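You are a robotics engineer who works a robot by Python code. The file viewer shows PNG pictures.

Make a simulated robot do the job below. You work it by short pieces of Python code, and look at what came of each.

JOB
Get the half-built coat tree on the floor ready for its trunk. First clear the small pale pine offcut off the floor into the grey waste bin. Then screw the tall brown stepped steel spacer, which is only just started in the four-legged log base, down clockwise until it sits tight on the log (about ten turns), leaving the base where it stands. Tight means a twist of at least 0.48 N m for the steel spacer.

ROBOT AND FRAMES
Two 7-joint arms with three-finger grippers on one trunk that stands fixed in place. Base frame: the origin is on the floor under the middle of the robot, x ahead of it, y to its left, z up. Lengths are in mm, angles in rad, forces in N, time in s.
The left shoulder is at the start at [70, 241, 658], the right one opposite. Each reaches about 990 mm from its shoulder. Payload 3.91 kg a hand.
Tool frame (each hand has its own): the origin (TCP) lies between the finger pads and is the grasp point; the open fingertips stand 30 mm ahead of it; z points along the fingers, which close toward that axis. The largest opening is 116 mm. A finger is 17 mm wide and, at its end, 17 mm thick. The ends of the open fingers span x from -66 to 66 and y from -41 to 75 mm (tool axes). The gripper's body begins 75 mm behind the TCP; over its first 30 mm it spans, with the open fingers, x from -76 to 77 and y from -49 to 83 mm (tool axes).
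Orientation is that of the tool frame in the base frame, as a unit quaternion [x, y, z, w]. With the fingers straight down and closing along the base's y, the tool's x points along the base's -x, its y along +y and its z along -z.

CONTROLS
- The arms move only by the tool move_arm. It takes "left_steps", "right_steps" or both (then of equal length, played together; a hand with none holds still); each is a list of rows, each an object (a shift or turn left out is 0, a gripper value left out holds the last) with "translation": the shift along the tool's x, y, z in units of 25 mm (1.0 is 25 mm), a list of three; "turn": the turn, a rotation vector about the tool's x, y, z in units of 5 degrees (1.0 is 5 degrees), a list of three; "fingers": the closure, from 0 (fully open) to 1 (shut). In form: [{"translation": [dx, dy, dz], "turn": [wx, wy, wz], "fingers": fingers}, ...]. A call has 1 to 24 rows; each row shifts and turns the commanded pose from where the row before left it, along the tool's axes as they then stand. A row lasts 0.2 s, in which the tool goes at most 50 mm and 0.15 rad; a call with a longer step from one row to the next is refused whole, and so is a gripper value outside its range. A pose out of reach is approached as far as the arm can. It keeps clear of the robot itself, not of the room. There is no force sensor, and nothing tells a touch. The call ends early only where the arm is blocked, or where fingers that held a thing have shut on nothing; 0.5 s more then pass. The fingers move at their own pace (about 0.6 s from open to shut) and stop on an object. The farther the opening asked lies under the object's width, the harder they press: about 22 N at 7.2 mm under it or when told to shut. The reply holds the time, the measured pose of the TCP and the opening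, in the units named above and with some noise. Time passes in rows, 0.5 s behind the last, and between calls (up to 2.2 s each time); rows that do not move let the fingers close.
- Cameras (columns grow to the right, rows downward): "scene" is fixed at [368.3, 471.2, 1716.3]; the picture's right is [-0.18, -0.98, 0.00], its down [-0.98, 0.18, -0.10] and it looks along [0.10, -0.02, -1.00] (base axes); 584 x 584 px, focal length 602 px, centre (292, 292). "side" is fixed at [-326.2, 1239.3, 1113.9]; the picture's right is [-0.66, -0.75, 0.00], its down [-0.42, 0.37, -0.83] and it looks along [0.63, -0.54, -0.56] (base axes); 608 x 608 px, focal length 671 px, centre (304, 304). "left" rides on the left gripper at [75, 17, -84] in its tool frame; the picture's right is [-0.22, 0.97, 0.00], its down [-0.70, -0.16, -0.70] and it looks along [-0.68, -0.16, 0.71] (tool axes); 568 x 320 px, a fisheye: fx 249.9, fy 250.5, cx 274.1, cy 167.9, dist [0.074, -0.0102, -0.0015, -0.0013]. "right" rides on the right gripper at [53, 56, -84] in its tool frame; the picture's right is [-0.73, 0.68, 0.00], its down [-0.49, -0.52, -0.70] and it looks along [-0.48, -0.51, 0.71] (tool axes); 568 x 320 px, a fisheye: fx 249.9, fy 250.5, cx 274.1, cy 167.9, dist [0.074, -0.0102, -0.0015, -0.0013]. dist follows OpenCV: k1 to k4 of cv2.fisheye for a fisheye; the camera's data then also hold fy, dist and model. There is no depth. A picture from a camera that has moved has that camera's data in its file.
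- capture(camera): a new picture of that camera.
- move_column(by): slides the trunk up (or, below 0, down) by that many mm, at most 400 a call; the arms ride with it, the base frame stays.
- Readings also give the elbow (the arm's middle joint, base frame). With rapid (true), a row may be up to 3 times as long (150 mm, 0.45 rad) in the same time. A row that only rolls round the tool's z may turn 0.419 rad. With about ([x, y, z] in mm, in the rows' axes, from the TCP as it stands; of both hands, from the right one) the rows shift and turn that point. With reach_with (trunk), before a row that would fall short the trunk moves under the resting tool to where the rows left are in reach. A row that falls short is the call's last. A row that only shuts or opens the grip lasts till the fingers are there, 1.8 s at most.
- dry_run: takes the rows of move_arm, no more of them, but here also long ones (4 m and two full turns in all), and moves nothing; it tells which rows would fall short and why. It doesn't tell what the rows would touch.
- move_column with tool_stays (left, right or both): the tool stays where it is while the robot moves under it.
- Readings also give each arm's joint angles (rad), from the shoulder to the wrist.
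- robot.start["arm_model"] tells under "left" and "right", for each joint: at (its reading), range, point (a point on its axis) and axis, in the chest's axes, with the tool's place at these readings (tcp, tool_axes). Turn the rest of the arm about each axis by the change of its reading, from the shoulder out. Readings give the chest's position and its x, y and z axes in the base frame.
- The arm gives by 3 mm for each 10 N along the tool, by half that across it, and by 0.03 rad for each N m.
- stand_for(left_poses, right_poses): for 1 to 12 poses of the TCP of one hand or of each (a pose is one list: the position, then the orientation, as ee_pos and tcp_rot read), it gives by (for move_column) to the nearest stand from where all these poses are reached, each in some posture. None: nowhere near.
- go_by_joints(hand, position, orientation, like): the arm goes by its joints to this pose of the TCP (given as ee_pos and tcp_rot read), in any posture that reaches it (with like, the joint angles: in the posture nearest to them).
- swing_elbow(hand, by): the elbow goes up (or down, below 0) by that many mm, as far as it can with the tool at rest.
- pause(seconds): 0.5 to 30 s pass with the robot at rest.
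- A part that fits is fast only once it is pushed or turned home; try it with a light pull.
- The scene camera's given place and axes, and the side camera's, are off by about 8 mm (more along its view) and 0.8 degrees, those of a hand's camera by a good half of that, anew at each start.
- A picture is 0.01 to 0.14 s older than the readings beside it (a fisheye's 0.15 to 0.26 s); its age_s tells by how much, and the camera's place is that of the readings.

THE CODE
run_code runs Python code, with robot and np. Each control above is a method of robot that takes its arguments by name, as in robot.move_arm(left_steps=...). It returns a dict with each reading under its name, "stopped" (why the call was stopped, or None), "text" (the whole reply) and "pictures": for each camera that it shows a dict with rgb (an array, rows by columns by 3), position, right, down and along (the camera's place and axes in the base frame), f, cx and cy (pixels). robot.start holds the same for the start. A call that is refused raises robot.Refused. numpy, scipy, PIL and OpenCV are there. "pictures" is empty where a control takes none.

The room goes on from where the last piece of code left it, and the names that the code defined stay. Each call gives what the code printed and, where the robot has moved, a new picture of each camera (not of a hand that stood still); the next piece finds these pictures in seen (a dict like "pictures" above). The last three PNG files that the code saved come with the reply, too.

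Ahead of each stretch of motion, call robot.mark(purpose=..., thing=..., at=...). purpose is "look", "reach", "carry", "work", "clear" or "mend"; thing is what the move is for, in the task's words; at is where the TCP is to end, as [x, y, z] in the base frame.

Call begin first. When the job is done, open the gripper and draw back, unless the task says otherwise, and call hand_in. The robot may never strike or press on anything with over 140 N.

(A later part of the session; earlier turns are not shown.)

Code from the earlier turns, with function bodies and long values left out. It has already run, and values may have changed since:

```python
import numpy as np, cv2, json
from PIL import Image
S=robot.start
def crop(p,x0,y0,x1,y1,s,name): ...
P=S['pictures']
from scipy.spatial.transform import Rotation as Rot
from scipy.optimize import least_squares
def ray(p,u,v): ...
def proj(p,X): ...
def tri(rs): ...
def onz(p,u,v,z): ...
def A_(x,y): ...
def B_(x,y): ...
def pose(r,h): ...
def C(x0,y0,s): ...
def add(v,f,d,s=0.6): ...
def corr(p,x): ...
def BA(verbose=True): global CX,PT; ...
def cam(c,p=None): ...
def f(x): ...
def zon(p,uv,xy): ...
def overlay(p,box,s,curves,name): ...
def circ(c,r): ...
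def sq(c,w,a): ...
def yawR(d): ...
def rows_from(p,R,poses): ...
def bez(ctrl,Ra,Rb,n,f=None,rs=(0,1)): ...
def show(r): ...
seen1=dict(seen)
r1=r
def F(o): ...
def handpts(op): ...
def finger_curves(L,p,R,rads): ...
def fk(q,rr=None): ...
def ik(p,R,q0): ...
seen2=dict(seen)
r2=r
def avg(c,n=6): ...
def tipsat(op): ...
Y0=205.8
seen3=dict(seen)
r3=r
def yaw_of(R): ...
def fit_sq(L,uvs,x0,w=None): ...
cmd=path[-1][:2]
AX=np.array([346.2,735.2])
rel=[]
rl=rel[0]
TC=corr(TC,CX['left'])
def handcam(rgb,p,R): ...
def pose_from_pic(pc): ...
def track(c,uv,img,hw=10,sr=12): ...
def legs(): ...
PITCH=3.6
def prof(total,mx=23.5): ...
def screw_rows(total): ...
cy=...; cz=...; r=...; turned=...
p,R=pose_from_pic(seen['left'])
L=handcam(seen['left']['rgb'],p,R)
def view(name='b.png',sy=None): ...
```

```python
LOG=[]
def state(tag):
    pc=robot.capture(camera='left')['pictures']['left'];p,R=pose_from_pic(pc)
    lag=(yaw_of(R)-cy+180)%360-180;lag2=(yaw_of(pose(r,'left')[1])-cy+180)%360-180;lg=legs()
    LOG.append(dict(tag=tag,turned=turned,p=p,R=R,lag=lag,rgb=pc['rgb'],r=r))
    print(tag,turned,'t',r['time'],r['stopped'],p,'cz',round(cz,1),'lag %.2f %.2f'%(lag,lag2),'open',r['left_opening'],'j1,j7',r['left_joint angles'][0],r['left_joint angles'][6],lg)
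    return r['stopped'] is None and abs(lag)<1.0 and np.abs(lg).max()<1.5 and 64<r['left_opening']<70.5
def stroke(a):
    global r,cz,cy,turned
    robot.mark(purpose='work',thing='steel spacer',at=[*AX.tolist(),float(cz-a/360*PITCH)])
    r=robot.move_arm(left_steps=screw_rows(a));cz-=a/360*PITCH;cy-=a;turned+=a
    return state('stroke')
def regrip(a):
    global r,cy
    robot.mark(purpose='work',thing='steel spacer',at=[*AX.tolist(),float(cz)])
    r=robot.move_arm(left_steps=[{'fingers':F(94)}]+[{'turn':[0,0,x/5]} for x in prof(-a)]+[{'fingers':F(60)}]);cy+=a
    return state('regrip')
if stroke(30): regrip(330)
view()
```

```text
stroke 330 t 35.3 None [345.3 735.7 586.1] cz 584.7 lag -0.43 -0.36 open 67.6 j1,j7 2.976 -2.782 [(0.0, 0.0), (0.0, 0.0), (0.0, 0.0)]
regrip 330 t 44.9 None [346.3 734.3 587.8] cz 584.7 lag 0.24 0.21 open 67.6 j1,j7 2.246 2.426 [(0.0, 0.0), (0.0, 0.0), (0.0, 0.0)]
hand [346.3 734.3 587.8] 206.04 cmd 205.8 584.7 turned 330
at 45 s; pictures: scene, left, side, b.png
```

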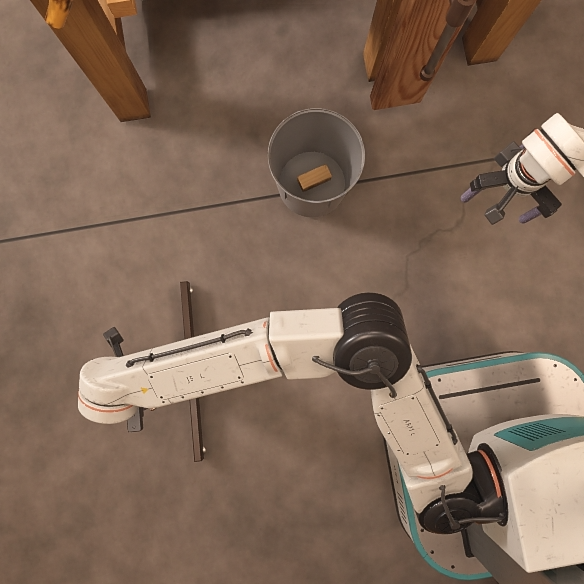

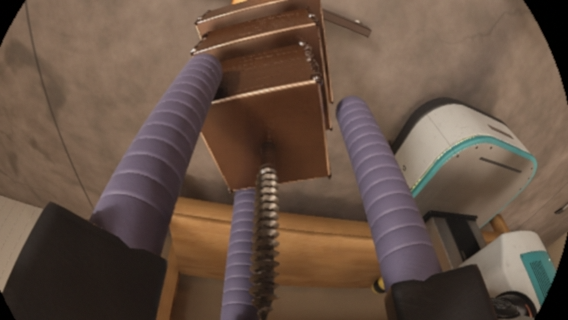

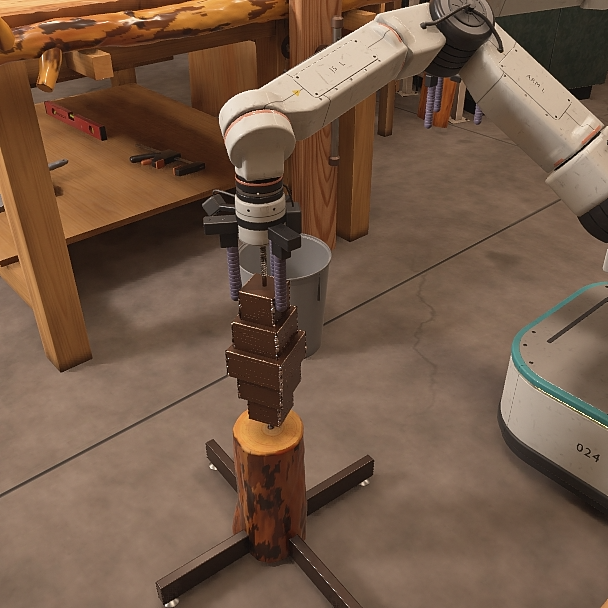

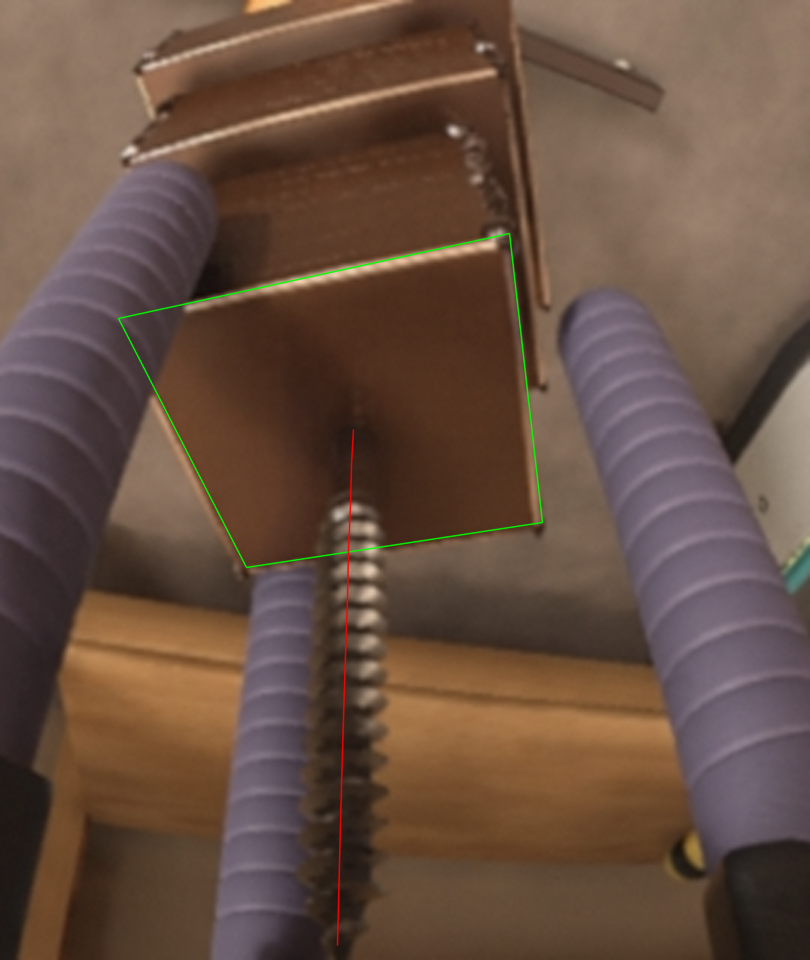

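```python
for i in range(3):
    if not stroke(330): break
    if not regrip(330): break
view()
```

```text
stroke 660 t 49.1 None [345.6 735.1 583.9] cz 581.4 lag 0.14 -0.01 open 67.6 j1,j7 2.974 -2.773 [(0.0, 0.0), (0.0, 0.0), (0.0, 0.0)]
regrip 660 t 55.0 None [346.3 734.1 584.6] cz 581.4 lag 0.05 -0.03 open 67.6 j1,j7 2.243 2.412 [(0.0, 0.0), (0.0, 0.0), (0.0, 0.0)]
stroke 990 t 59.1 None [345.3 735.6 579.9] cz 578.1 lag -0.15 -0.26 open 67.6 j1,j7 2.974 -2.78 [(0.0, 0.0), (0.0, 0.0), (0.0, 0.0)]
regrip 990 t 65.0 None [346.7 735.2 579.6] cz 578.1 lag 0.26 0.22 open 67.6 j1,j7 2.241 2.414 [(0.0, 0.0), (0.0, 0.0), (0.0, 0.0)]
stroke 1320 t 69.2 None [347.1 736.3 577.3] cz 574.8 lag -0.23 -0.36 open 67.6 j1,j7 2.969 -2.782 [(0.0, 0.0), (0.0, 0.0), (0.0, 0.0)]
regrip 1320 t 79.0 None [345.2 733.8 577.9] cz 574.8 lag 0.17 0.08 open 67.6 j1,j7 2.241 2.41 [(0.0, 0.0), (0.0, 0.0), (0.0, 0.0)]
hand [345.2 733.8 577.9] 205.97 cmd 205.8 574.8 turned 1320
at 79 s; pictures: scene, left, side, b.png
```

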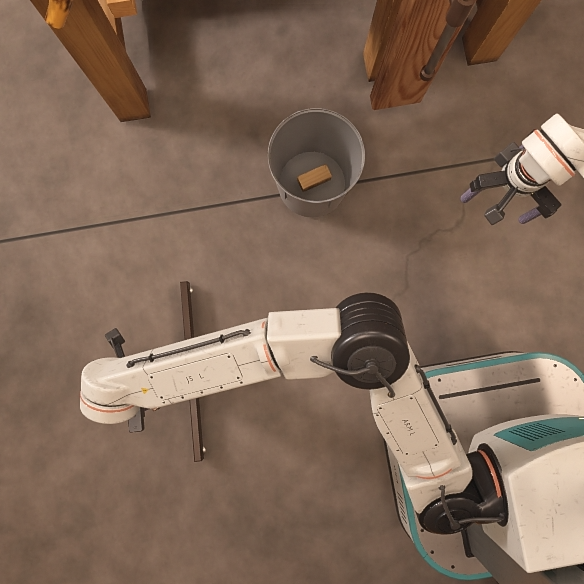

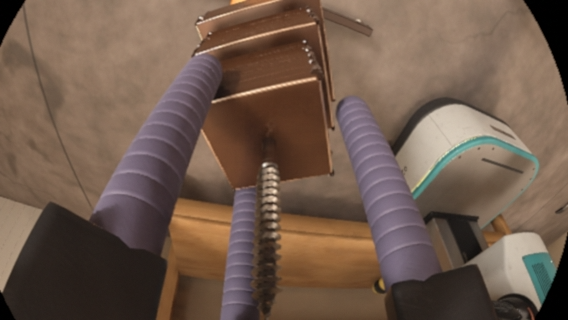

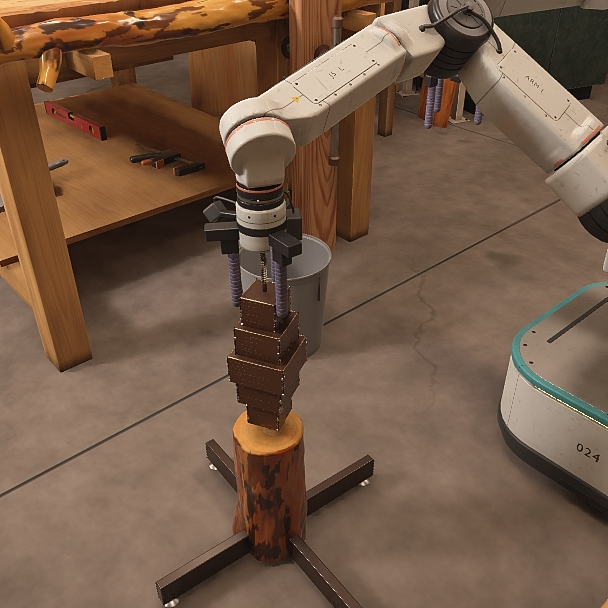

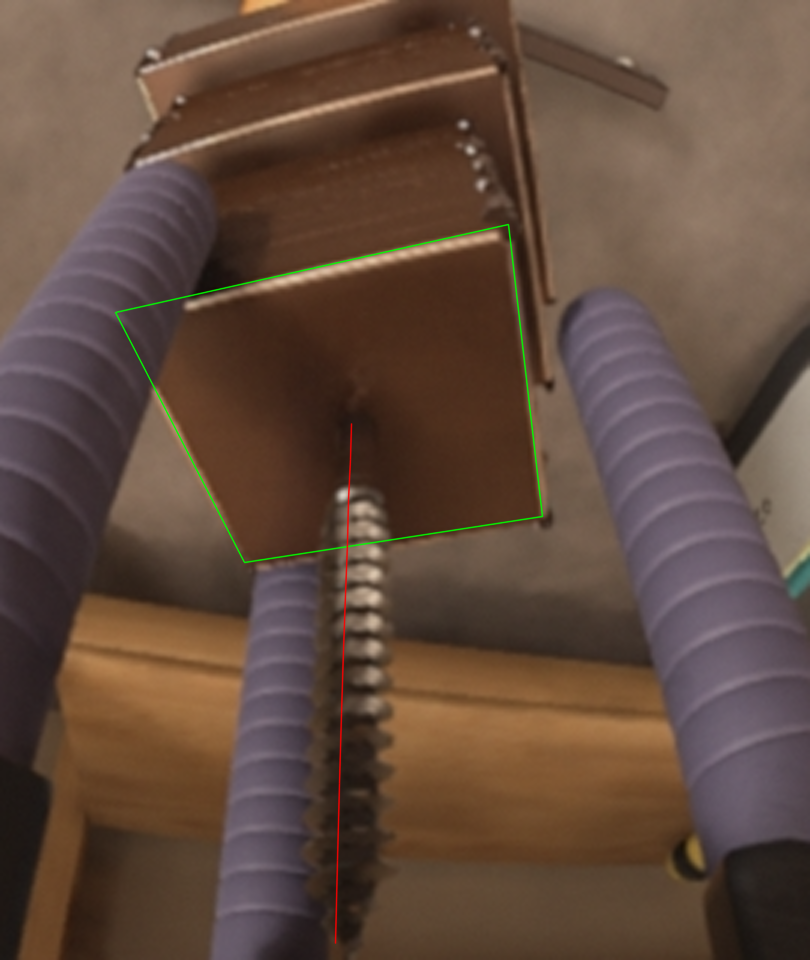

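```python
sdq,_=avg('side',4);SD=cam('side',sdq)
cc=C(220,370,8)
print('hole',zon(SD,cc(406,453),AX))
def fitb(uvs,ang):
    uvs=np.array(uvs)
    def f(x):
        u=proj(SD,sq([*(AX+x[1]*SD['right'][:2]),x[0]],x[2],ang)[:4]);d=u[None]-uvs[:,None];j=np.linalg.norm(d,axis=2).argmin(1)
        return np.r_[d[np.arange(len(uvs)),j].ravel(),(x[2]-55.5)*.5]
    s=least_squares(f,[330-turned_*.01,0,55.5]);return s.x,s.fun
turned_=300;print(fitb([cc(288,441),cc(564,406)],-4.2-300))
turned_=0;print(fitb([C(190,220,5)(*q) for q in[(291,946),(388,1038),(526,964)]],-4.2))
zb=329-turned/100
crop(SD,220,370,320,470,8,'c.png')
overlay(SD,(220,370,320,470),8,[(sq([*AX,zb],55.5,-4.2-turned),(0,255,0)),(sq([*AX,293],55.5,-4.2-turned),(255,0,0))],'a.png')
```

```text
hole [345.9 734.8 294.9]
(array([330.5,   3.5,  56.2]), array([ 0.2, -0.6, -0.2,  0.6,  0.3]))
(array([331.1,   3.3,  56. ]), array([ 0.3, -0.3, -0.2,  0.1, -0.1,  0.3,  0.3]))
at 81 s; pictures: c.png, a.png
```

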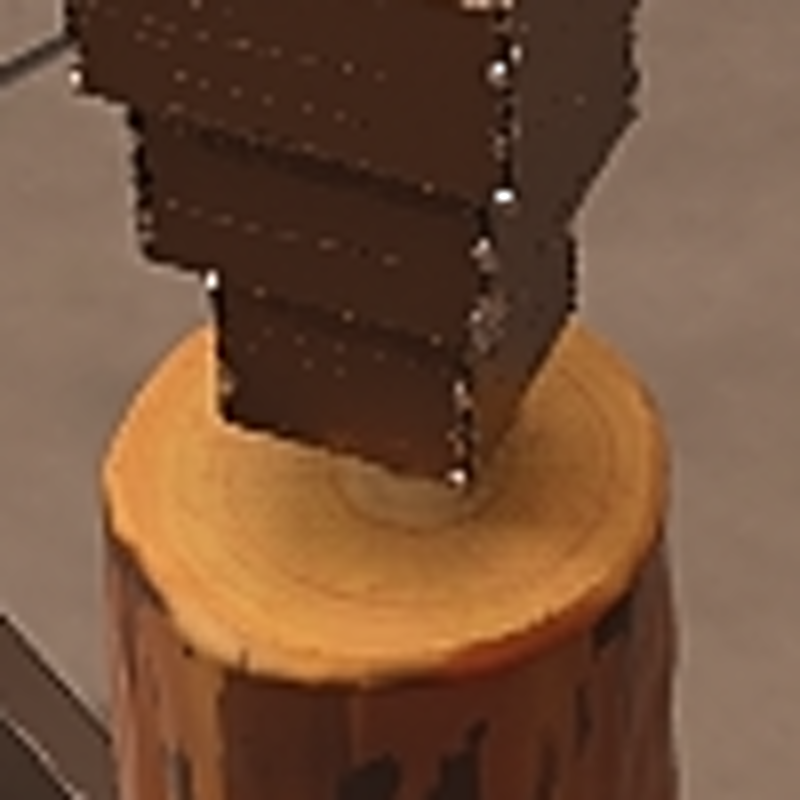

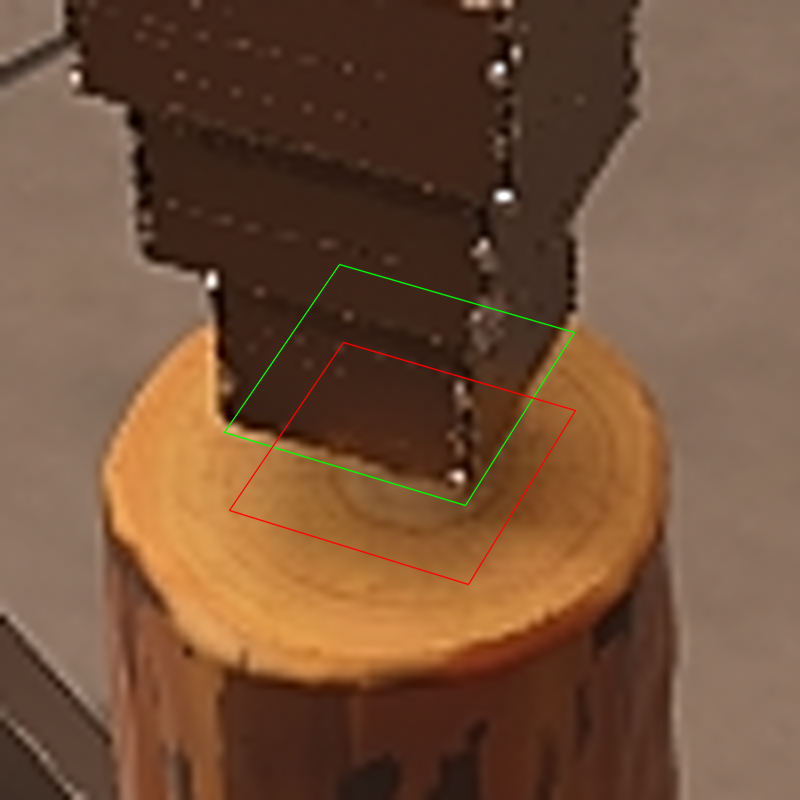

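```python
SIDE=[(0,P['side']['rgb']),(turned,sdq['rgb'])]
for i in range(5):
    if not stroke(330): break
    if not regrip(330): break
    SIDE.append((turned,robot.capture(camera='side')['pictures']['side']['rgb']))
view()
crop(SIDE[-1][1],220,370,320,470,8,'c.png')
```

```text
stroke 1650 t 85.2 None [345.8 734.  574.8] cz 571.5 lag -0.16 -0.11 open 67.6 j1,j7 2.972 -2.775 [(0.0, 0.0), (0.0, 0.0), (0.0, 0.0)]
regrip 1650 t 91.2 None [345.4 733.9 576.3] cz 571.5 lag 0.07 -0.03 open 67.6 j1,j7 2.234 2.403 [(0.0, 0.0), (0.0, 0.0), (0.0, 0.0)]
stroke 1980 t 95.3 None [345.4 733.7 571.9] cz 568.2 lag -0.31 -0.62 open 67.6 j1,j7 2.974 -2.784 [(0.0, 0.0), (0.0, 0.0), (0.0, 0.0)]
regrip 1980 t 100.9 None [347.5 733.6 571.1] cz 568.2 lag -0.19 -0.26 open 67.6 j1,j7 2.241 2.398 [(0.0, 0.0), (0.0, 0.0), (0.0, 0.0)]
stroke 2310 t 105.1 None [346.5 736.7 568.7] cz 564.9 lag -0.00 -0.01 open 67.6 j1,j7 2.962 -2.78 [(0.0, 0.0), (0.0, 0.0), (0.0, 0.0)]
regrip 2310 t 114.7 None [344.7 734.3 568.5] cz 564.9 lag -0.01 -0.15 open 67.6 j1,j7 2.231 2.393 [(0.0, 0.0), (0.0, 0.0), (0.0, 0.0)]
stroke 2640 t 118.8 None [345.3 733.5 566.5] cz 561.6 lag -0.39 -0.52 open 67.6 j1,j7 2.969 -2.787 [(0.0, 0.0), (0.0, 0.0), (0.0, 0.0)]
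regrip 2640 t 124.0 None [347.9 734.9 566.6] cz 561.6 lag 0.16 0.08 open 67.6 j1,j7 2.234 2.395 [(0.0, 0.0), (0.0, 0.0), (0.0, 0.0)]
stroke 2970 t 128.0 None [345.8 736.  561.9] cz 558.3 lag -0.32 -0.26 open 67.6 j1,j7 2.971 -2.786 [(0.0, 0.0), (0.0, 0.0), (0.0, 0.0)]
regrip 2970 t 133.6 None [348.3 733.6 563.4] cz 558.3 lag 0.30 0.22 open 67.6 j1,j7 2.225 2.395 [(0.0, 0.0), (0.0, 0.0), (0.0, 0.0)]
hand [348.3 733.6 563.4] 206.1 cmd 205.8 558.3 turned 2970
at 134 s; pictures: scene, left, side, b.png, c.png
```

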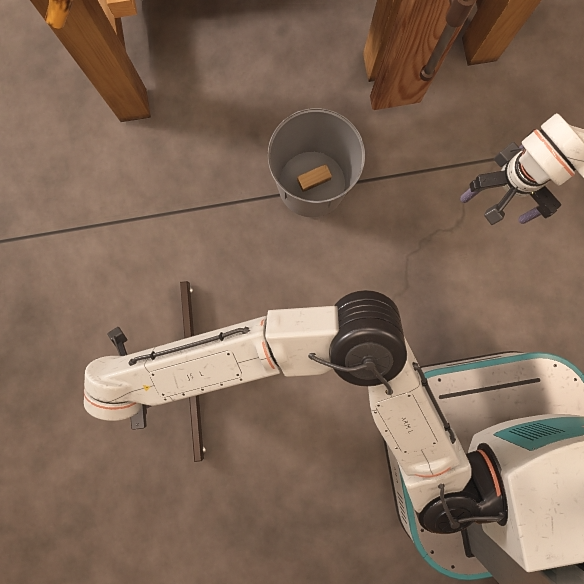

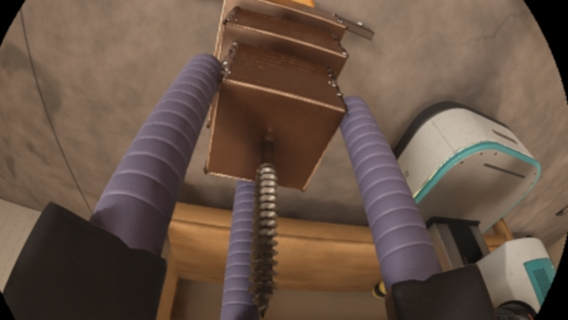

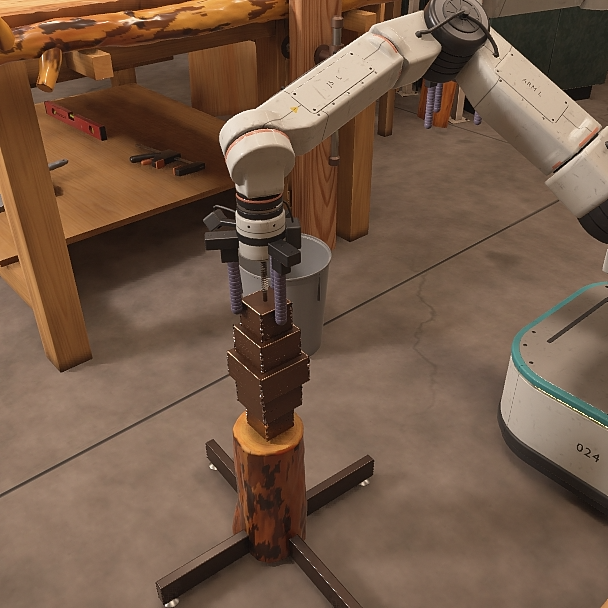

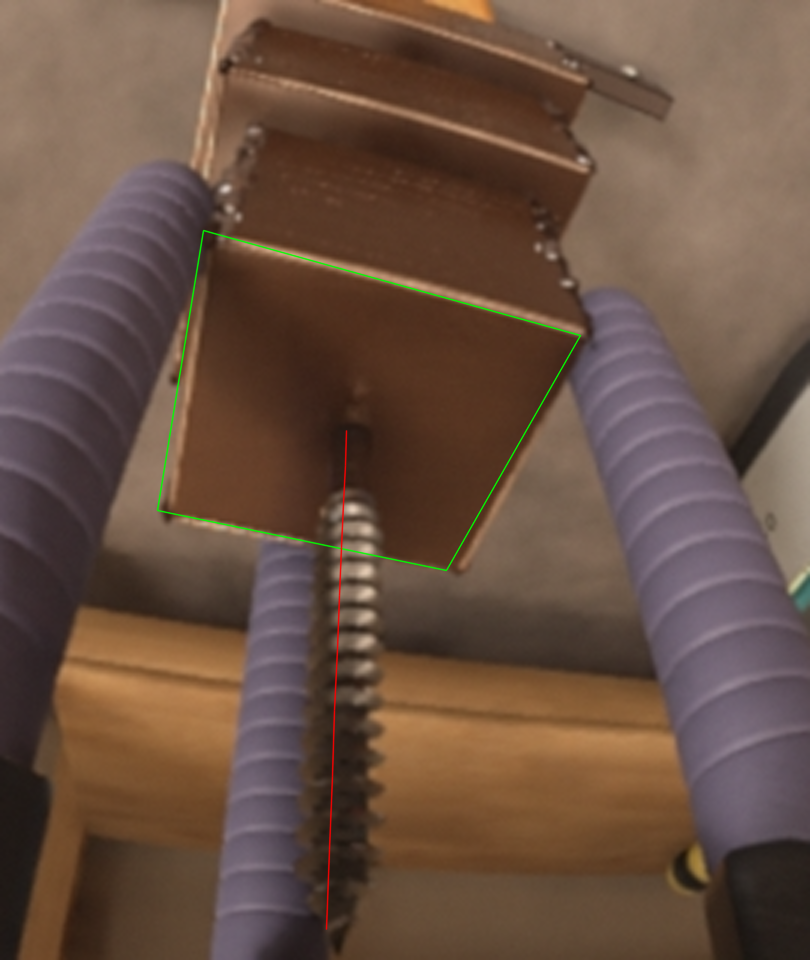

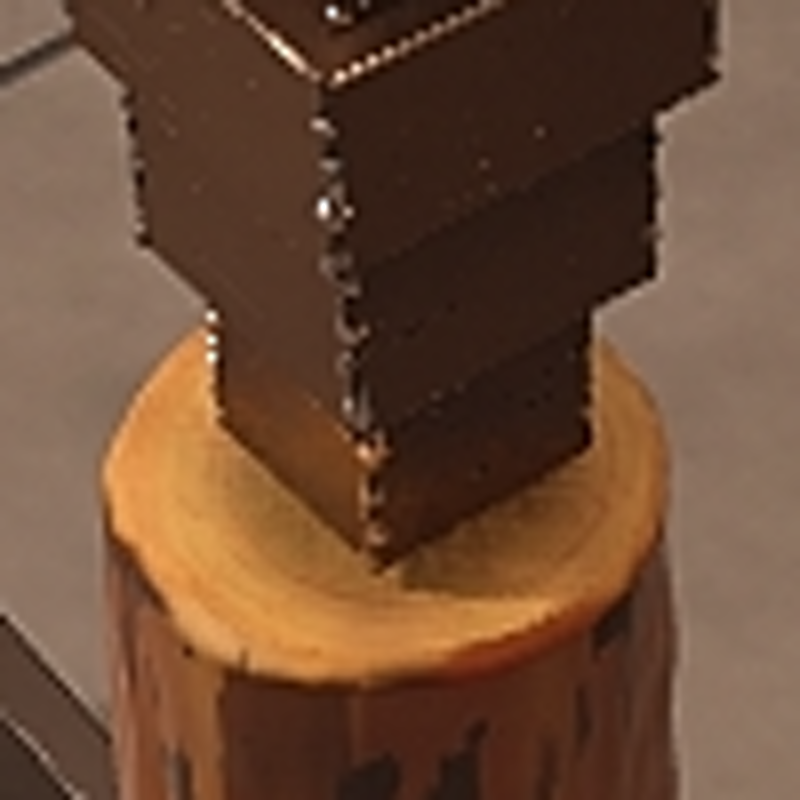

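```python
for l in LOG: print(l['tag'],l['turned'],l['p'],l['r']['left_ee_pos'],np.round(np.degrees(l['R'].apply([0,0,1])[:2]),2).tolist(),l['r']['chest position'])
pc=robot.capture(camera='left')['pictures']['left'];p,R=pose_from_pic(pc);L=handcam(pc['rgb'],p,R)
print(fit_sq(L,[C(150,0,3)(*q) for q in[(211,236),(588,336),(461,573),(167,516)]],[*AX,553,-4.2],55.6))
ims=[cv2.resize(np.ascontiguousarray(a[385:455,235:305]),None,fx=6,fy=6,interpolation=cv2.INTER_CUBIC) for t_,a in SIDE[1:]]
Image.fromarray(np.vstack([np.hstack(ims[:3]),np.hstack(ims[3:6])])).save('a.png')
from scipy.ndimage import map_coordinates
def bottom(x,t_):
    a=np.radians(-t_);e=np.array([[np.cos(a),-np.sin(a)],[np.sin(a),np.cos(a)]])@x[2:4]
    return sq([*(AX+e),x[0]-x[1]*t_/360],x[4],-4.2-t_+x[5])
def edges(x,t_,img):
    W=bottom(x,t_);c=W[:4].mean(0);out=[];g=img[:,:,:2].astype(float).sum(2)
    for i in range(4):
        m=(W[i]+W[i+1])/2;n=(m-c)/np.linalg.norm(m-c);v=SD['position']-m;v[2]=0;v/=np.linalg.norm(v)
        if n@v<0.45: continue
        for s in np.linspace(.2,.8,12):
            u=proj(SD,W[i]*(1-s)+W[i+1]*s)[0];d=np.linspace(-2.5,2.5,51)
            pr=map_coordinates(g,[u[1]+d-.5,u[0]+0*d-.5],order=1);th=(pr[:6].mean()+pr[-6:].mean())/2
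            if pr[-6:].mean()-pr[:6].mean()<50: continue
            k=np.argmax(pr>th);out.append((t_,i,u[0],u[1]+np.interp(th,pr[k-1:k+1],d[k-1:k+1])))
    return out
def fitall():
    x=np.array([332,3.6,-1,-3,55.5,0])
    for it in range(3):
        E=sum([edges(x,*s) for s in SIDE],[])
        def f(x):
            o=[]
            U={s[0]:proj(SD,bottom(x,s[0])) for s in SIDE}
            for t_,i,u,v in E:
                a,b=U[t_][i],U[t_][i+1];d=(b-a)/np.linalg.norm(b-a);o.append(d[0]*(v-a[1])-d[1]*(u-a[0]))
            return np.r_[o,(x[4]-55.5)*3]
        s=least_squares(f,x,loss='soft_l1',f_scale=.3);x=s.x
    print(np.round(x,2).tolist(),len(E),s.fun.std());return x
xb=fitall()
```

```text
stroke 330 [345.3 735.7 586.1] [345.0, 733.7, 586.9] [-0.08, -0.16] [1.8, 0.8, 657.2]
regrip 330 [346.3 734.3 587.8] [347.0, 734.0, 586.7] [-0.28, 0.06] [2.7, 1.6, 657.8]
stroke 660 [345.6 735.1 583.9] [345.2, 734.3, 582.6] [-0.25, 0.38] [2.2, 1.7, 657.4]
regrip 660 [346.3 734.1 584.6] [344.9, 734.5, 582.3] [-0.41, 0.26] [2.7, 1.3, 658.6]
stroke 990 [345.3 735.6 579.9] [345.6, 734.6, 580.4] [-0.13, 0.36] [2.3, 1.3, 658.3]
regrip 990 [346.7 735.2 579.6] [348.2, 734.6, 579.6] [-0.03, 0.22] [2.9, 1.6, 656.7]
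stroke 1320 [347.1 736.3 577.3] [345.9, 736.0, 576.2] [-0.28, 0.56] [2.6, 2.0, 657.1]
regrip 1320 [345.2 733.8 577.9] [343.6, 732.8, 576.6] [-0.49, -0.05] [3.1, 1.7, 659.1]
stroke 1650 [345.8 734.  574.8] [344.6, 733.1, 573.5] [-0.46, 0.41] [2.2, 0.4, 657.9]
regrip 1650 [345.4 733.9 576.3] [343.6, 733.9, 575.8] [-0.39, 0.09] [1.8, 1.5, 657.2]
stroke 1980 [345.4 733.7 571.9] [346.0, 733.5, 571.6] [-0.15, 0.11] [1.4, 1.6, 657.5]
regrip 1980 [347.5 733.6 571.1] [347.8, 733.8, 570.5] [-0.32, 0.15] [2.2, 1.6, 656.7]
stroke 2310 [346.5 736.7 568.7] [345.7, 734.5, 568.1] [-0.55, 0.32] [1.9, 1.8, 657.2]
regrip 2310 [344.7 734.3 568.5] [343.9, 735.0, 568.1] [-0.63, 0.03] [1.9, 1.6, 657.4]
stroke 2640 [345.3 733.5 566.5] [345.3, 732.0, 563.9] [-0.35, 0.37] [1.4, 1.4, 657.2]
regrip 2640 [347.9 734.9 566.6] [346.9, 734.3, 565.2] [-0.12, 0.07] [2.3, 1.7, 656.9]
stroke 2970 [345.8 736.  561.9] [346.7, 734.1, 562.3] [-0.03, 0.56] [1.8, 2.0, 657.5]
regrip 2970 [348.3 733.6 563.4] [348.3, 734.2, 562.3] [-0.37, 0.06] [3.9, 1.8, 656.3]
(array([346.2, 733.5, 553.6,  -3. ,  55.8]), array([-0.3,  0.2,  0.6, -0.1, -0.9, -0.2,  0.5,  0.1,  0. ,  0. ]))
[330.89, 3.64, -1.35, -1.55, 55.42, 1.01] 99 0.32861698474645995
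at 134 s; pictures: a.png
```

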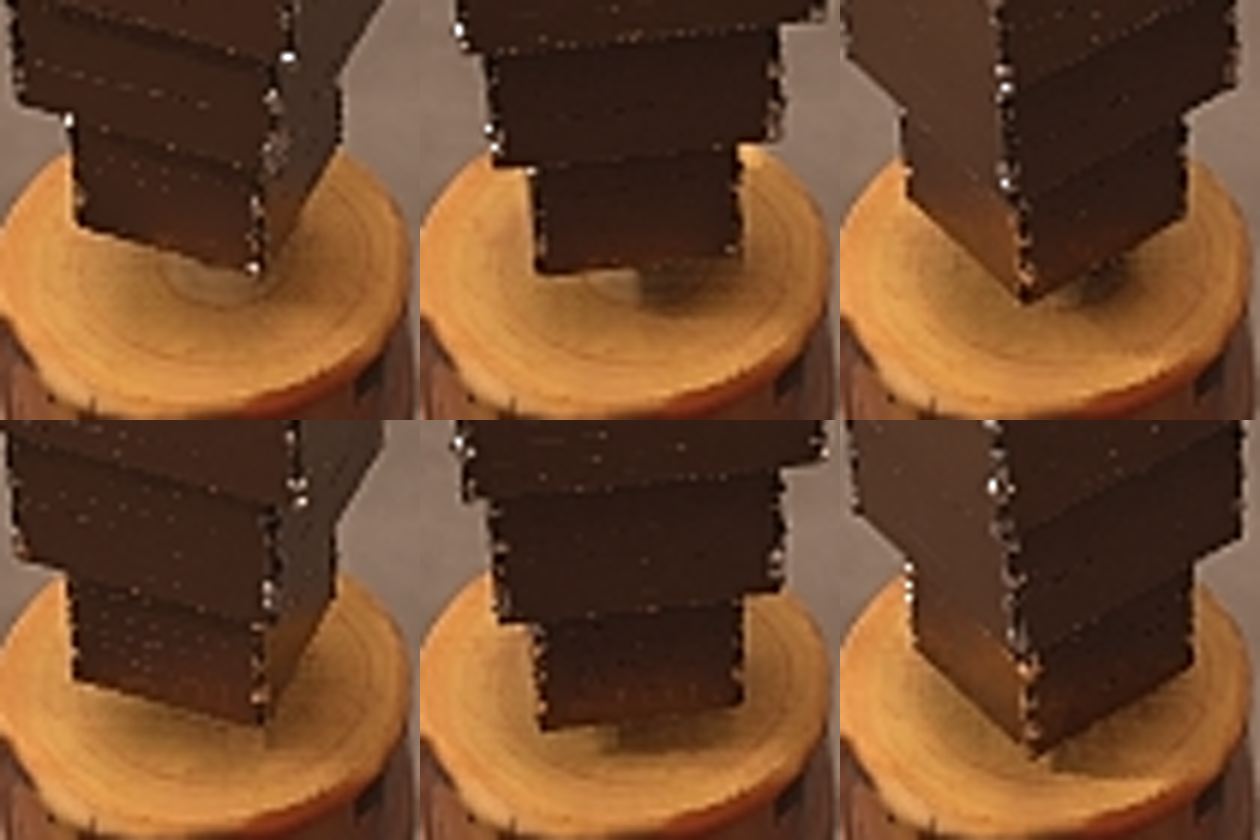

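```python
def now():
    pc=robot.capture(camera='left')['pictures']['left'];p,R=pose_from_pic(pc);p2,R2=pose(r,'left')
    return (p+p2)/2,Rot.concatenate([R,R2]).mean()
def regrip2(a,op=60,dy=0):
    global r,cy,cz
    p,R=now();y=yaw_of(R)
    zt=583.1-3.63*turned/360+6.5;T=np.array([345.8,734.6,zt])
    tilt=(yawR(y)*R.inv()).as_rotvec()
    ang=np.cumsum(prof(a+dy));n=len(ang)
    s=np.r_[.5,np.full(n-2,.5),1.]
    path=[(p+(T-p)*u,Rot.from_rotvec(tilt*u)*R*Rot.from_euler('z',-x,degrees=True)) for x,u in zip(ang,s)]
    print('corr',T-p,np.round(np.degrees(tilt),2).tolist())
    robot.mark(purpose='work',thing='steel spacer',at=T.tolist())
    r=robot.move_arm(left_steps=[{'fingers':F(94)}]+rows_from(p,R,path)+[{'fingers':F(op)}]);cy+=a+dy;cz=zt
    return state('regrip')
if stroke(330):
    regrip2(330)
    SIDE.append((turned,robot.capture(camera='side')['pictures']['side']['rgb']))
view()
crop(SIDE[-1][1],220,370,320,470,8,'c.png');xb=fitall()
```

```text
stroke 3300 t 137.8 None [348.1 734.8 559. ] cz 555.0 lag 0.20 0.25 open 67.6 j1,j7 2.965 -2.773 [(0.0, 0.0), (0.0, 0.0), (0.0, 0.0)]
corr [-1.7 -0.2 -2.6] [-0.47, -0.32, 0.0]
regrip 3300 t 147.6 None [346.3 735.7 557.5] cz 556.3 lag 0.16 0.08 open 67.6 j1,j7 2.229 2.377 [(0.0, 0.0), (0.0, 0.0), (0.0, 0.0)]
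hand [346.3 735.7 557.5] 205.96 cmd 205.8 556.3 turned 3300
[330.91, 3.65, -1.35, -1.53, 55.42, 1.25] 111 0.3164560549142022
at 148 s; pictures: scene, left, side, b.png, c.png
```

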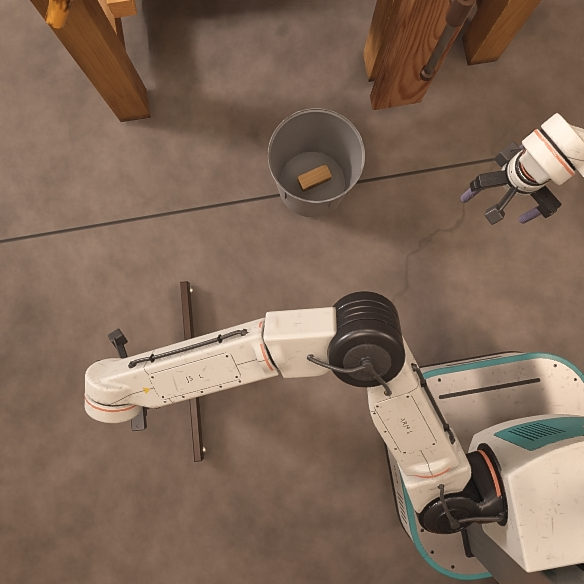

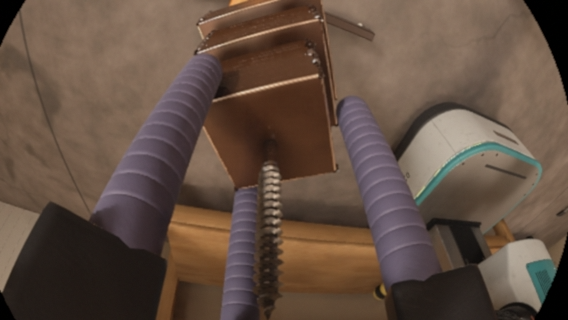

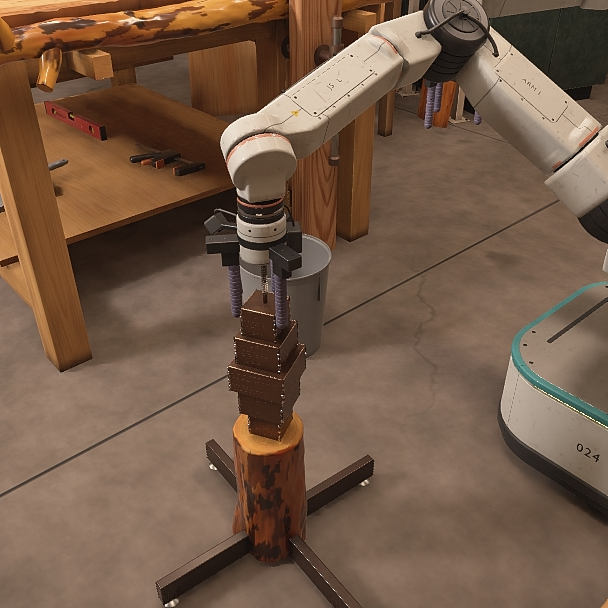

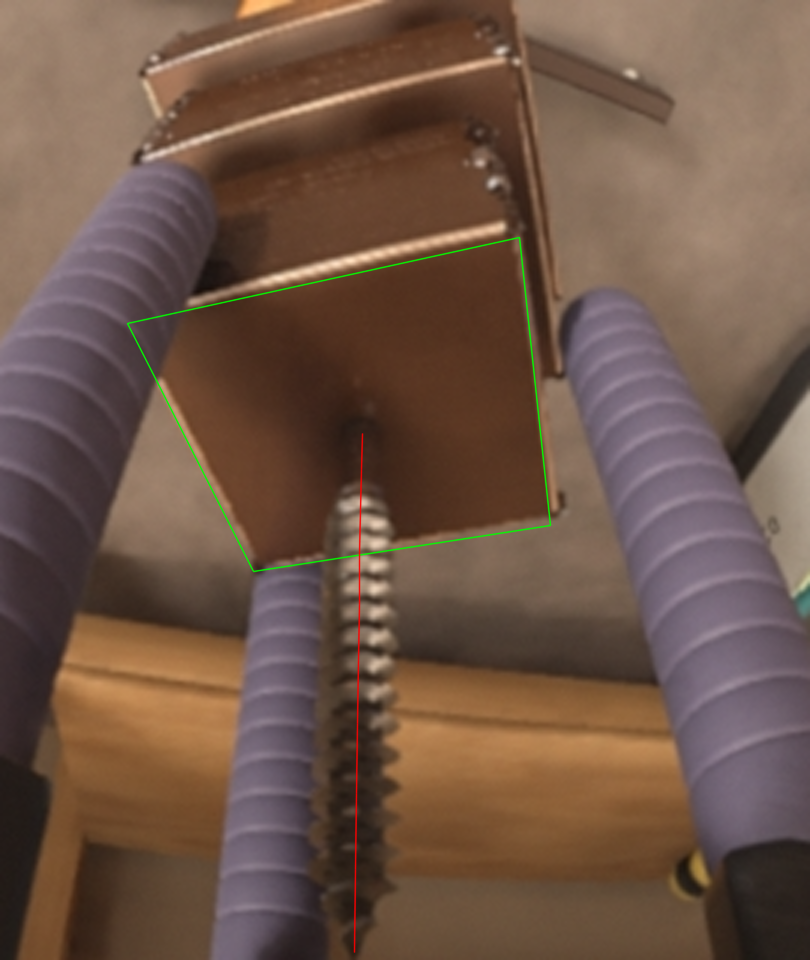

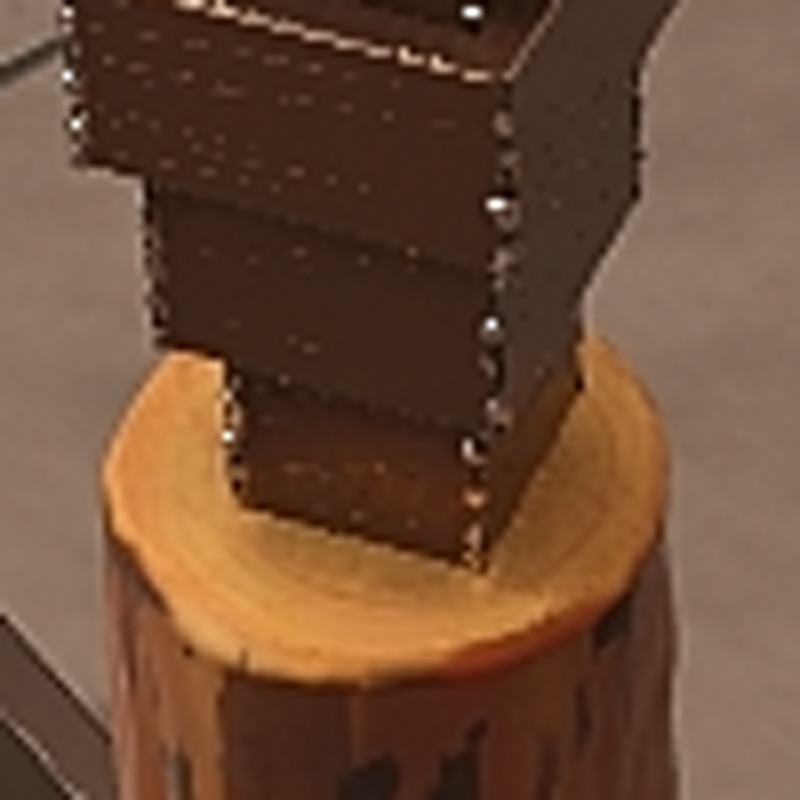

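```python
def edge_angle(rgb,a=(216,99),b=(314,77)):
    g=rgb.astype(float).sum(2);pts=[]
    for u in range(a[0],b[0]):
        v0=int(round(np.interp(u,[a[0],b[0]],[a[1],b[1]])));col=g[v0-12:v0+13,u];k=col.argmax();k=min(max(k,2),22)
        w=col[k-2:k+3]-col[k-2:k+3].min();v=v0-12+k+(w@np.arange(-2,3))/w.sum()
        o,d=ray(TC,u+.5,v+.5);pts.append((o+d*(8-o[2])/d[2])[:2])
    vx,vy,_,_=cv2.fitLine(np.array(pts,np.float32),cv2.DIST_HUBER,0.3,.001,.001).ravel()
    return float(np.degrees(np.arctan2(vy,vx))%180)
e0=edge_angle(LOG[-1]['rgb']);print('edge',e0)
def step(a):
    ok=stroke(a);e=edge_angle(LOG[-1]['rgb'])-e0;print('   slip %.2f'%e)
    return ok and abs(e)<1.0 and LOG[-1]['lag']<0.7
ok=step(150)
while ok and turned<3630: ok=step(20)
```

```text
edge 88.46623992919922
stroke 3450 t 149.9 None [346.4 732.6 556. ] cz 554.8 lag 0.02 -0.11 open 67.6 j1,j7 2.564 -0.086 [(0.0, 0.0), (0.0, 0.0), (0.0, 0.0)]
   slip 0.09
stroke 3470 t 150.7 None [345.7 732.7 556.5] cz 554.6 lag -0.02 -0.16 open 67.6 j1,j7 2.621 -0.379 [(0.0, 0.0), (0.0, 0.0), (0.0, 0.0)]
   slip 0.06
stroke 3490 t 151.4 None [344.4 733.6 555.3] cz 554.4 lag -0.12 -0.06 open 67.6 j1,j7 2.679 -0.675 [(0.0, 0.0), (0.0, 0.0), (0.0, 0.0)]
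   slip -0.32
stroke 3510 t 152.2 None [345.5 732.8 555.1] cz 554.2 lag 0.20 0.19 open 67.6 j1,j7 2.735 -0.96 [(0.0, 0.0), (0.0, 0.0), (0.0, 0.0)]
   slip -0.35
stroke 3530 t 153.0 None [344.7 733.4 554.8] cz 554.0 lag 0.10 0.19 open 67.6 j1,j7 2.759 -1.283 [(0.0, 0.0), (0.0, 0.0), (0.0, 0.0)]
   slip -0.14
stroke 3550 t 153.8 None [345.2 734.1 554.9] cz 553.8 lag -0.06 -0.11 open 67.6 j1,j7 2.742 -1.658 [(0.0, 0.0), (0.0, 0.0), (0.0, 0.0)]
   slip -0.21
stroke 3570 t 154.6 None [344.8 734.4 555.9] cz 553.6 lag -0.20 -0.22 open 67.6 j1,j7 2.744 -2.009 [(0.0, 0.0), (0.0, 0.0), (0.0, 0.0)]
   slip -0.47
stroke 3590 t 155.5 None [342.8 734.4 554.6] cz 553.4 lag 0.81 0.69 open 67.6 j1,j7 2.765 -2.316 [(0.0, 0.0), (0.0, 0.0), (0.0, 0.0)]
   slip -1.07
at 155 s; pictures: scene, left, side
```

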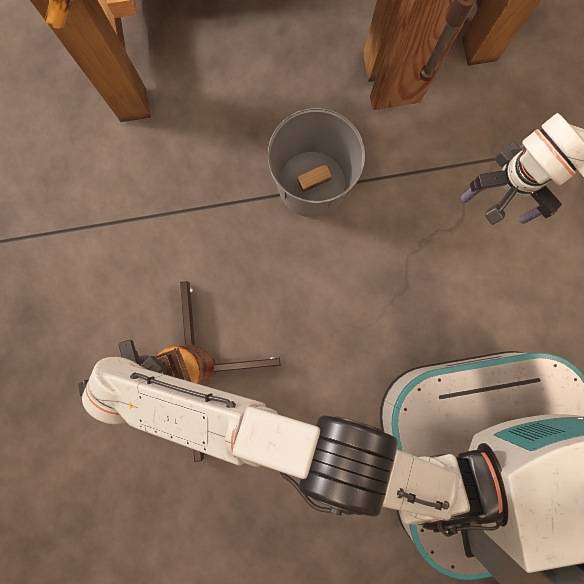

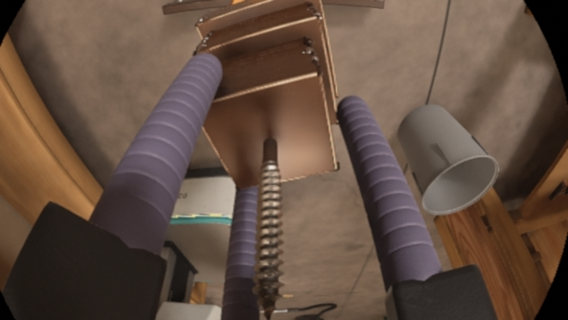

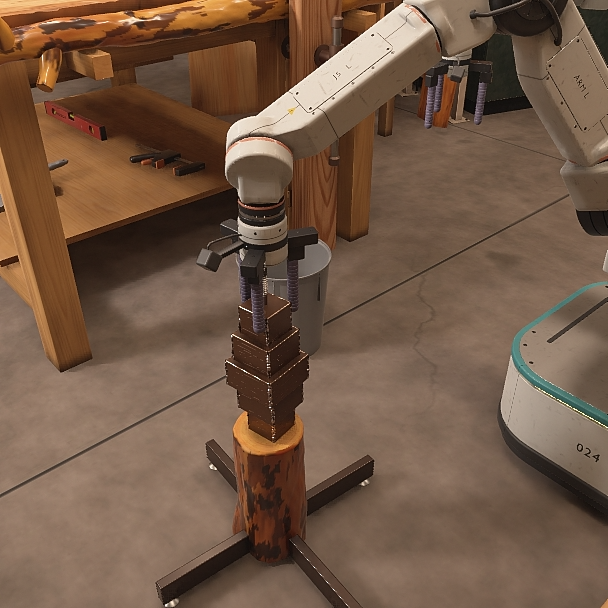

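```python
step(6);print(r['text'])
```

```text
stroke 3596 t 156.2 None [345.5 733.  554.9] cz 553.4 lag 1.24 1.09 open 67.9 j1,j7 2.787 -2.391 [(0.0, 0.0), (0.0, 0.0), (0.0, 0.0)]
   slip -3.17
time: 156.2
left_ee_pos: [345.7, 731.4, 554.9]
left_tcp_rot: [0.702, 0.713, -0.002, 0.002]
left_opening: 67.9
left_joint angles: [2.787, 0.412, -1.045, 1.602, 0.466, -1.196, -2.391]
left_elbow: [196.9, 413.6, 960.5]
right_ee_pos: [582.3, 20.5, 631.3]
right_tcp_rot: [0.001, 1.0, -0.001, -0.001]
right_opening: 116.4
right_joint angles: [2.213, 0.271, 1.216, 1.477, 1.632, 1.81, -2.639]
right_elbow: [369.9, -311.9, 868.1]
left joints allow a turn about the tool's z of: [0.698, -5.76]
trunk travel left (down, up): [-195.0, 645.0]
chest position: [3.4, -0.5, 657.5]
chest axes: [[1.0, -0.0001, -0.0035], [0.0001, 1.0, -0.0014], [0.0035, 0.0014, 1.0]]
at 156 s; pictures: scene, left, side
```

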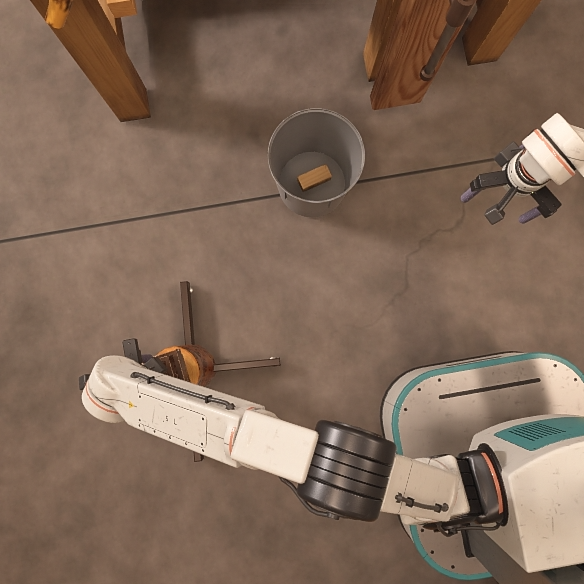

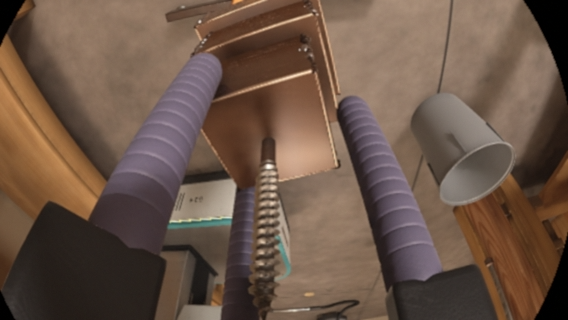

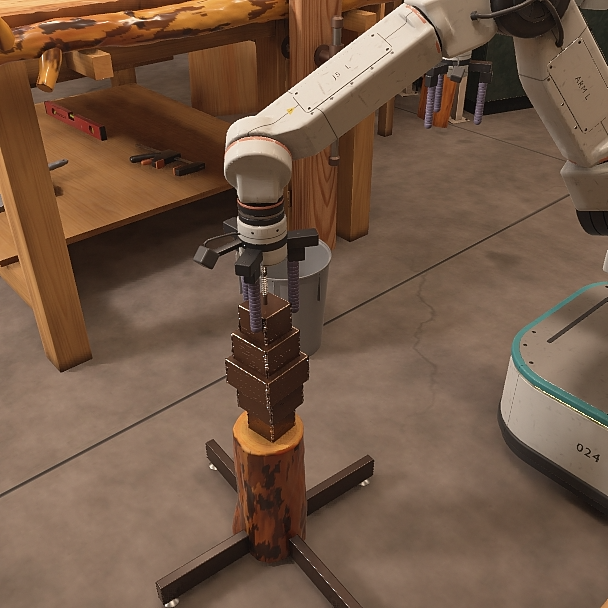

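```python
step(7);print(r['text'])
crop(robot.capture(camera='side')['pictures']['side'],220,370,320,470,8,'c.png')
```

```text
stroke 3603 t 157.0 None [345.7 732.5 554.8] cz 553.3 lag 1.43 1.45 open 68.4 j1,j7 2.803 -2.489 [(0.0, 0.0), (0.0, 0.0), (0.0, 0.0)]
   slip -5.56
time: 157.0
left_ee_pos: [347.1, 732.1, 554.2]
left_tcp_rot: [0.742, 0.671, 0.0, 0.003]
left_opening: 68.4
left_joint angles: [2.803, 0.421, -1.035, 1.604, 0.442, -1.192, -2.489]
left_elbow: [194.7, 417.8, 962.9]
right_ee_pos: [582.2, 20.5, 631.4]
right_tcp_rot: [0.001, 1.0, -0.001, -0.001]
right_opening: 116.4
right_joint angles: [2.213, 0.271, 1.216, 1.477, 1.632, 1.81, -2.639]
right_elbow: [369.9, -311.9, 868.1]
left joints allow a turn about the tool's z of: [0.698, -5.934]
trunk travel left (down, up): [-195.0, 645.0]
chest position: [3.4, -0.5, 657.5]
chest axes: [[1.0, -0.0001, -0.0034], [0.0001, 1.0, -0.0013], [0.0034, 0.0013, 1.0]]
at 157 s; pictures: scene, left, side, c.png
```

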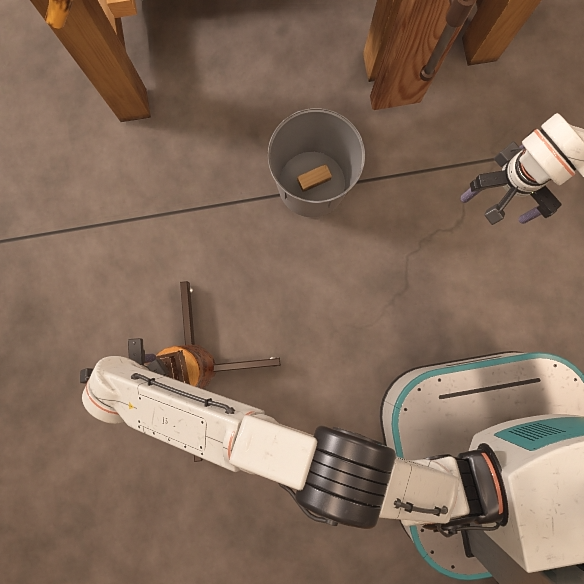

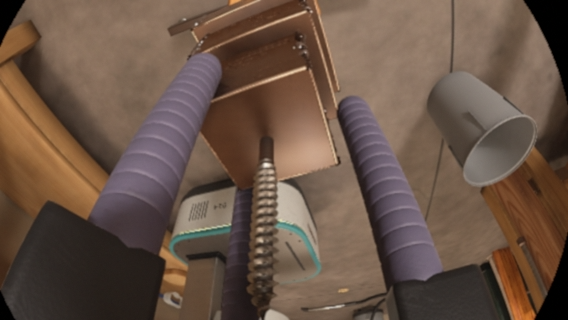

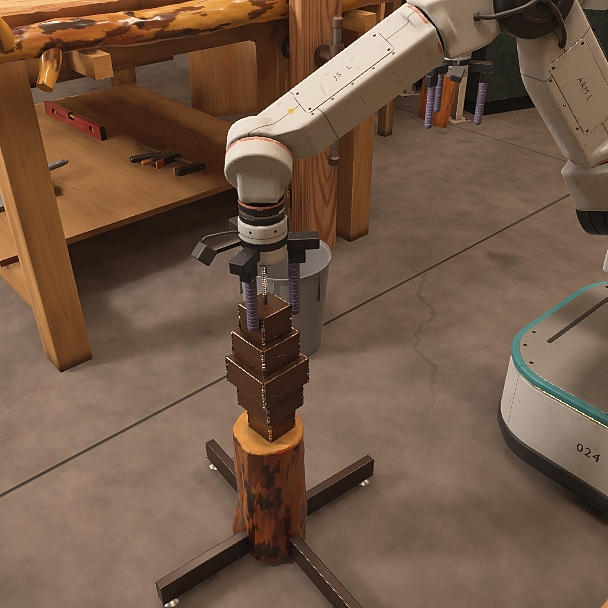

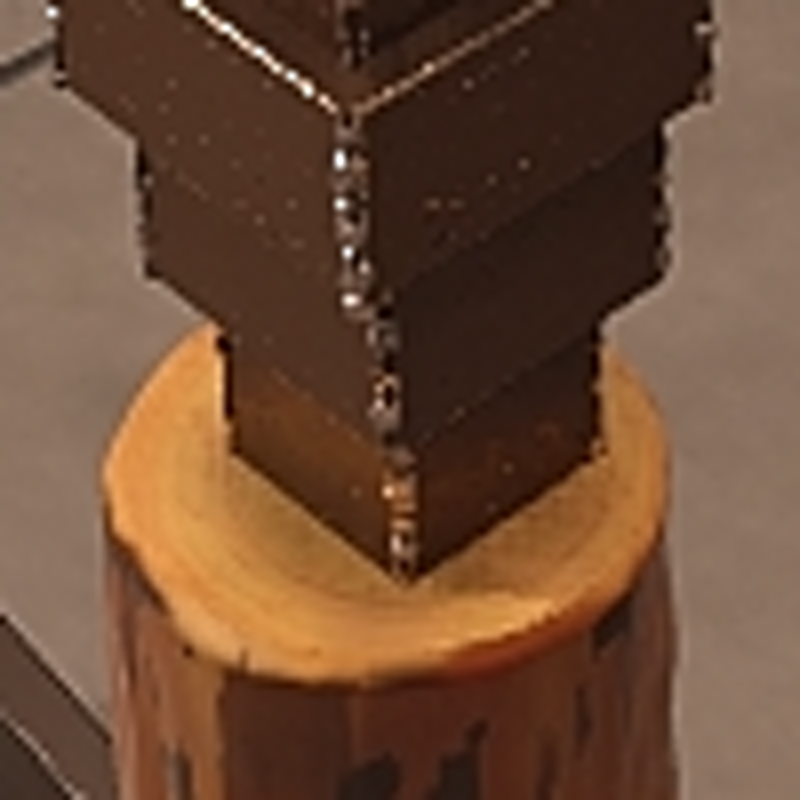

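```python
step(12);print(r['text'])
crop(robot.capture(camera='side')['pictures']['side'],220,370,320,470,8,'c.png')
```

```text
stroke 3615 t 157.7 None [346.9 730.3 554.1] cz 553.2 lag 2.50 2.46 open 69.8 j1,j7 2.843 -2.627 [(0.0, 0.0), (0.0, 0.0), (0.0, 0.0)]
   slip -5.54
time: 157.7
left_ee_pos: [346.9, 730.1, 554.1]
left_tcp_rot: [0.803, 0.597, -0.003, 0.002]
left_opening: 69.8
left_joint angles: [2.843, 0.443, -1.007, 1.604, 0.368, -1.192, -2.627]
left_elbow: [183.7, 426.2, 959.5]
right_ee_pos: [581.7, 20.8, 631.3]
right_tcp_rot: [0.002, 1.0, -0.001, -0.001]
right_opening: 116.4
right_joint angles: [2.213, 0.269, 1.216, 1.477, 1.632, 1.81, -2.639]
right_elbow: [369.9, -311.9, 868.1]
left joints allow a turn about the tool's z of: [0.349, -6.109]
trunk travel left (down, up): [-195.0, 645.0]
chest position: [1.2, 1.4, 657.3]
chest axes: [[1.0, -0.0005, -0.0034], [0.0005, 1.0, -0.0009], [0.0034, 0.0009, 1.0]]
at 158 s; pictures: scene, left, side, c.png
```

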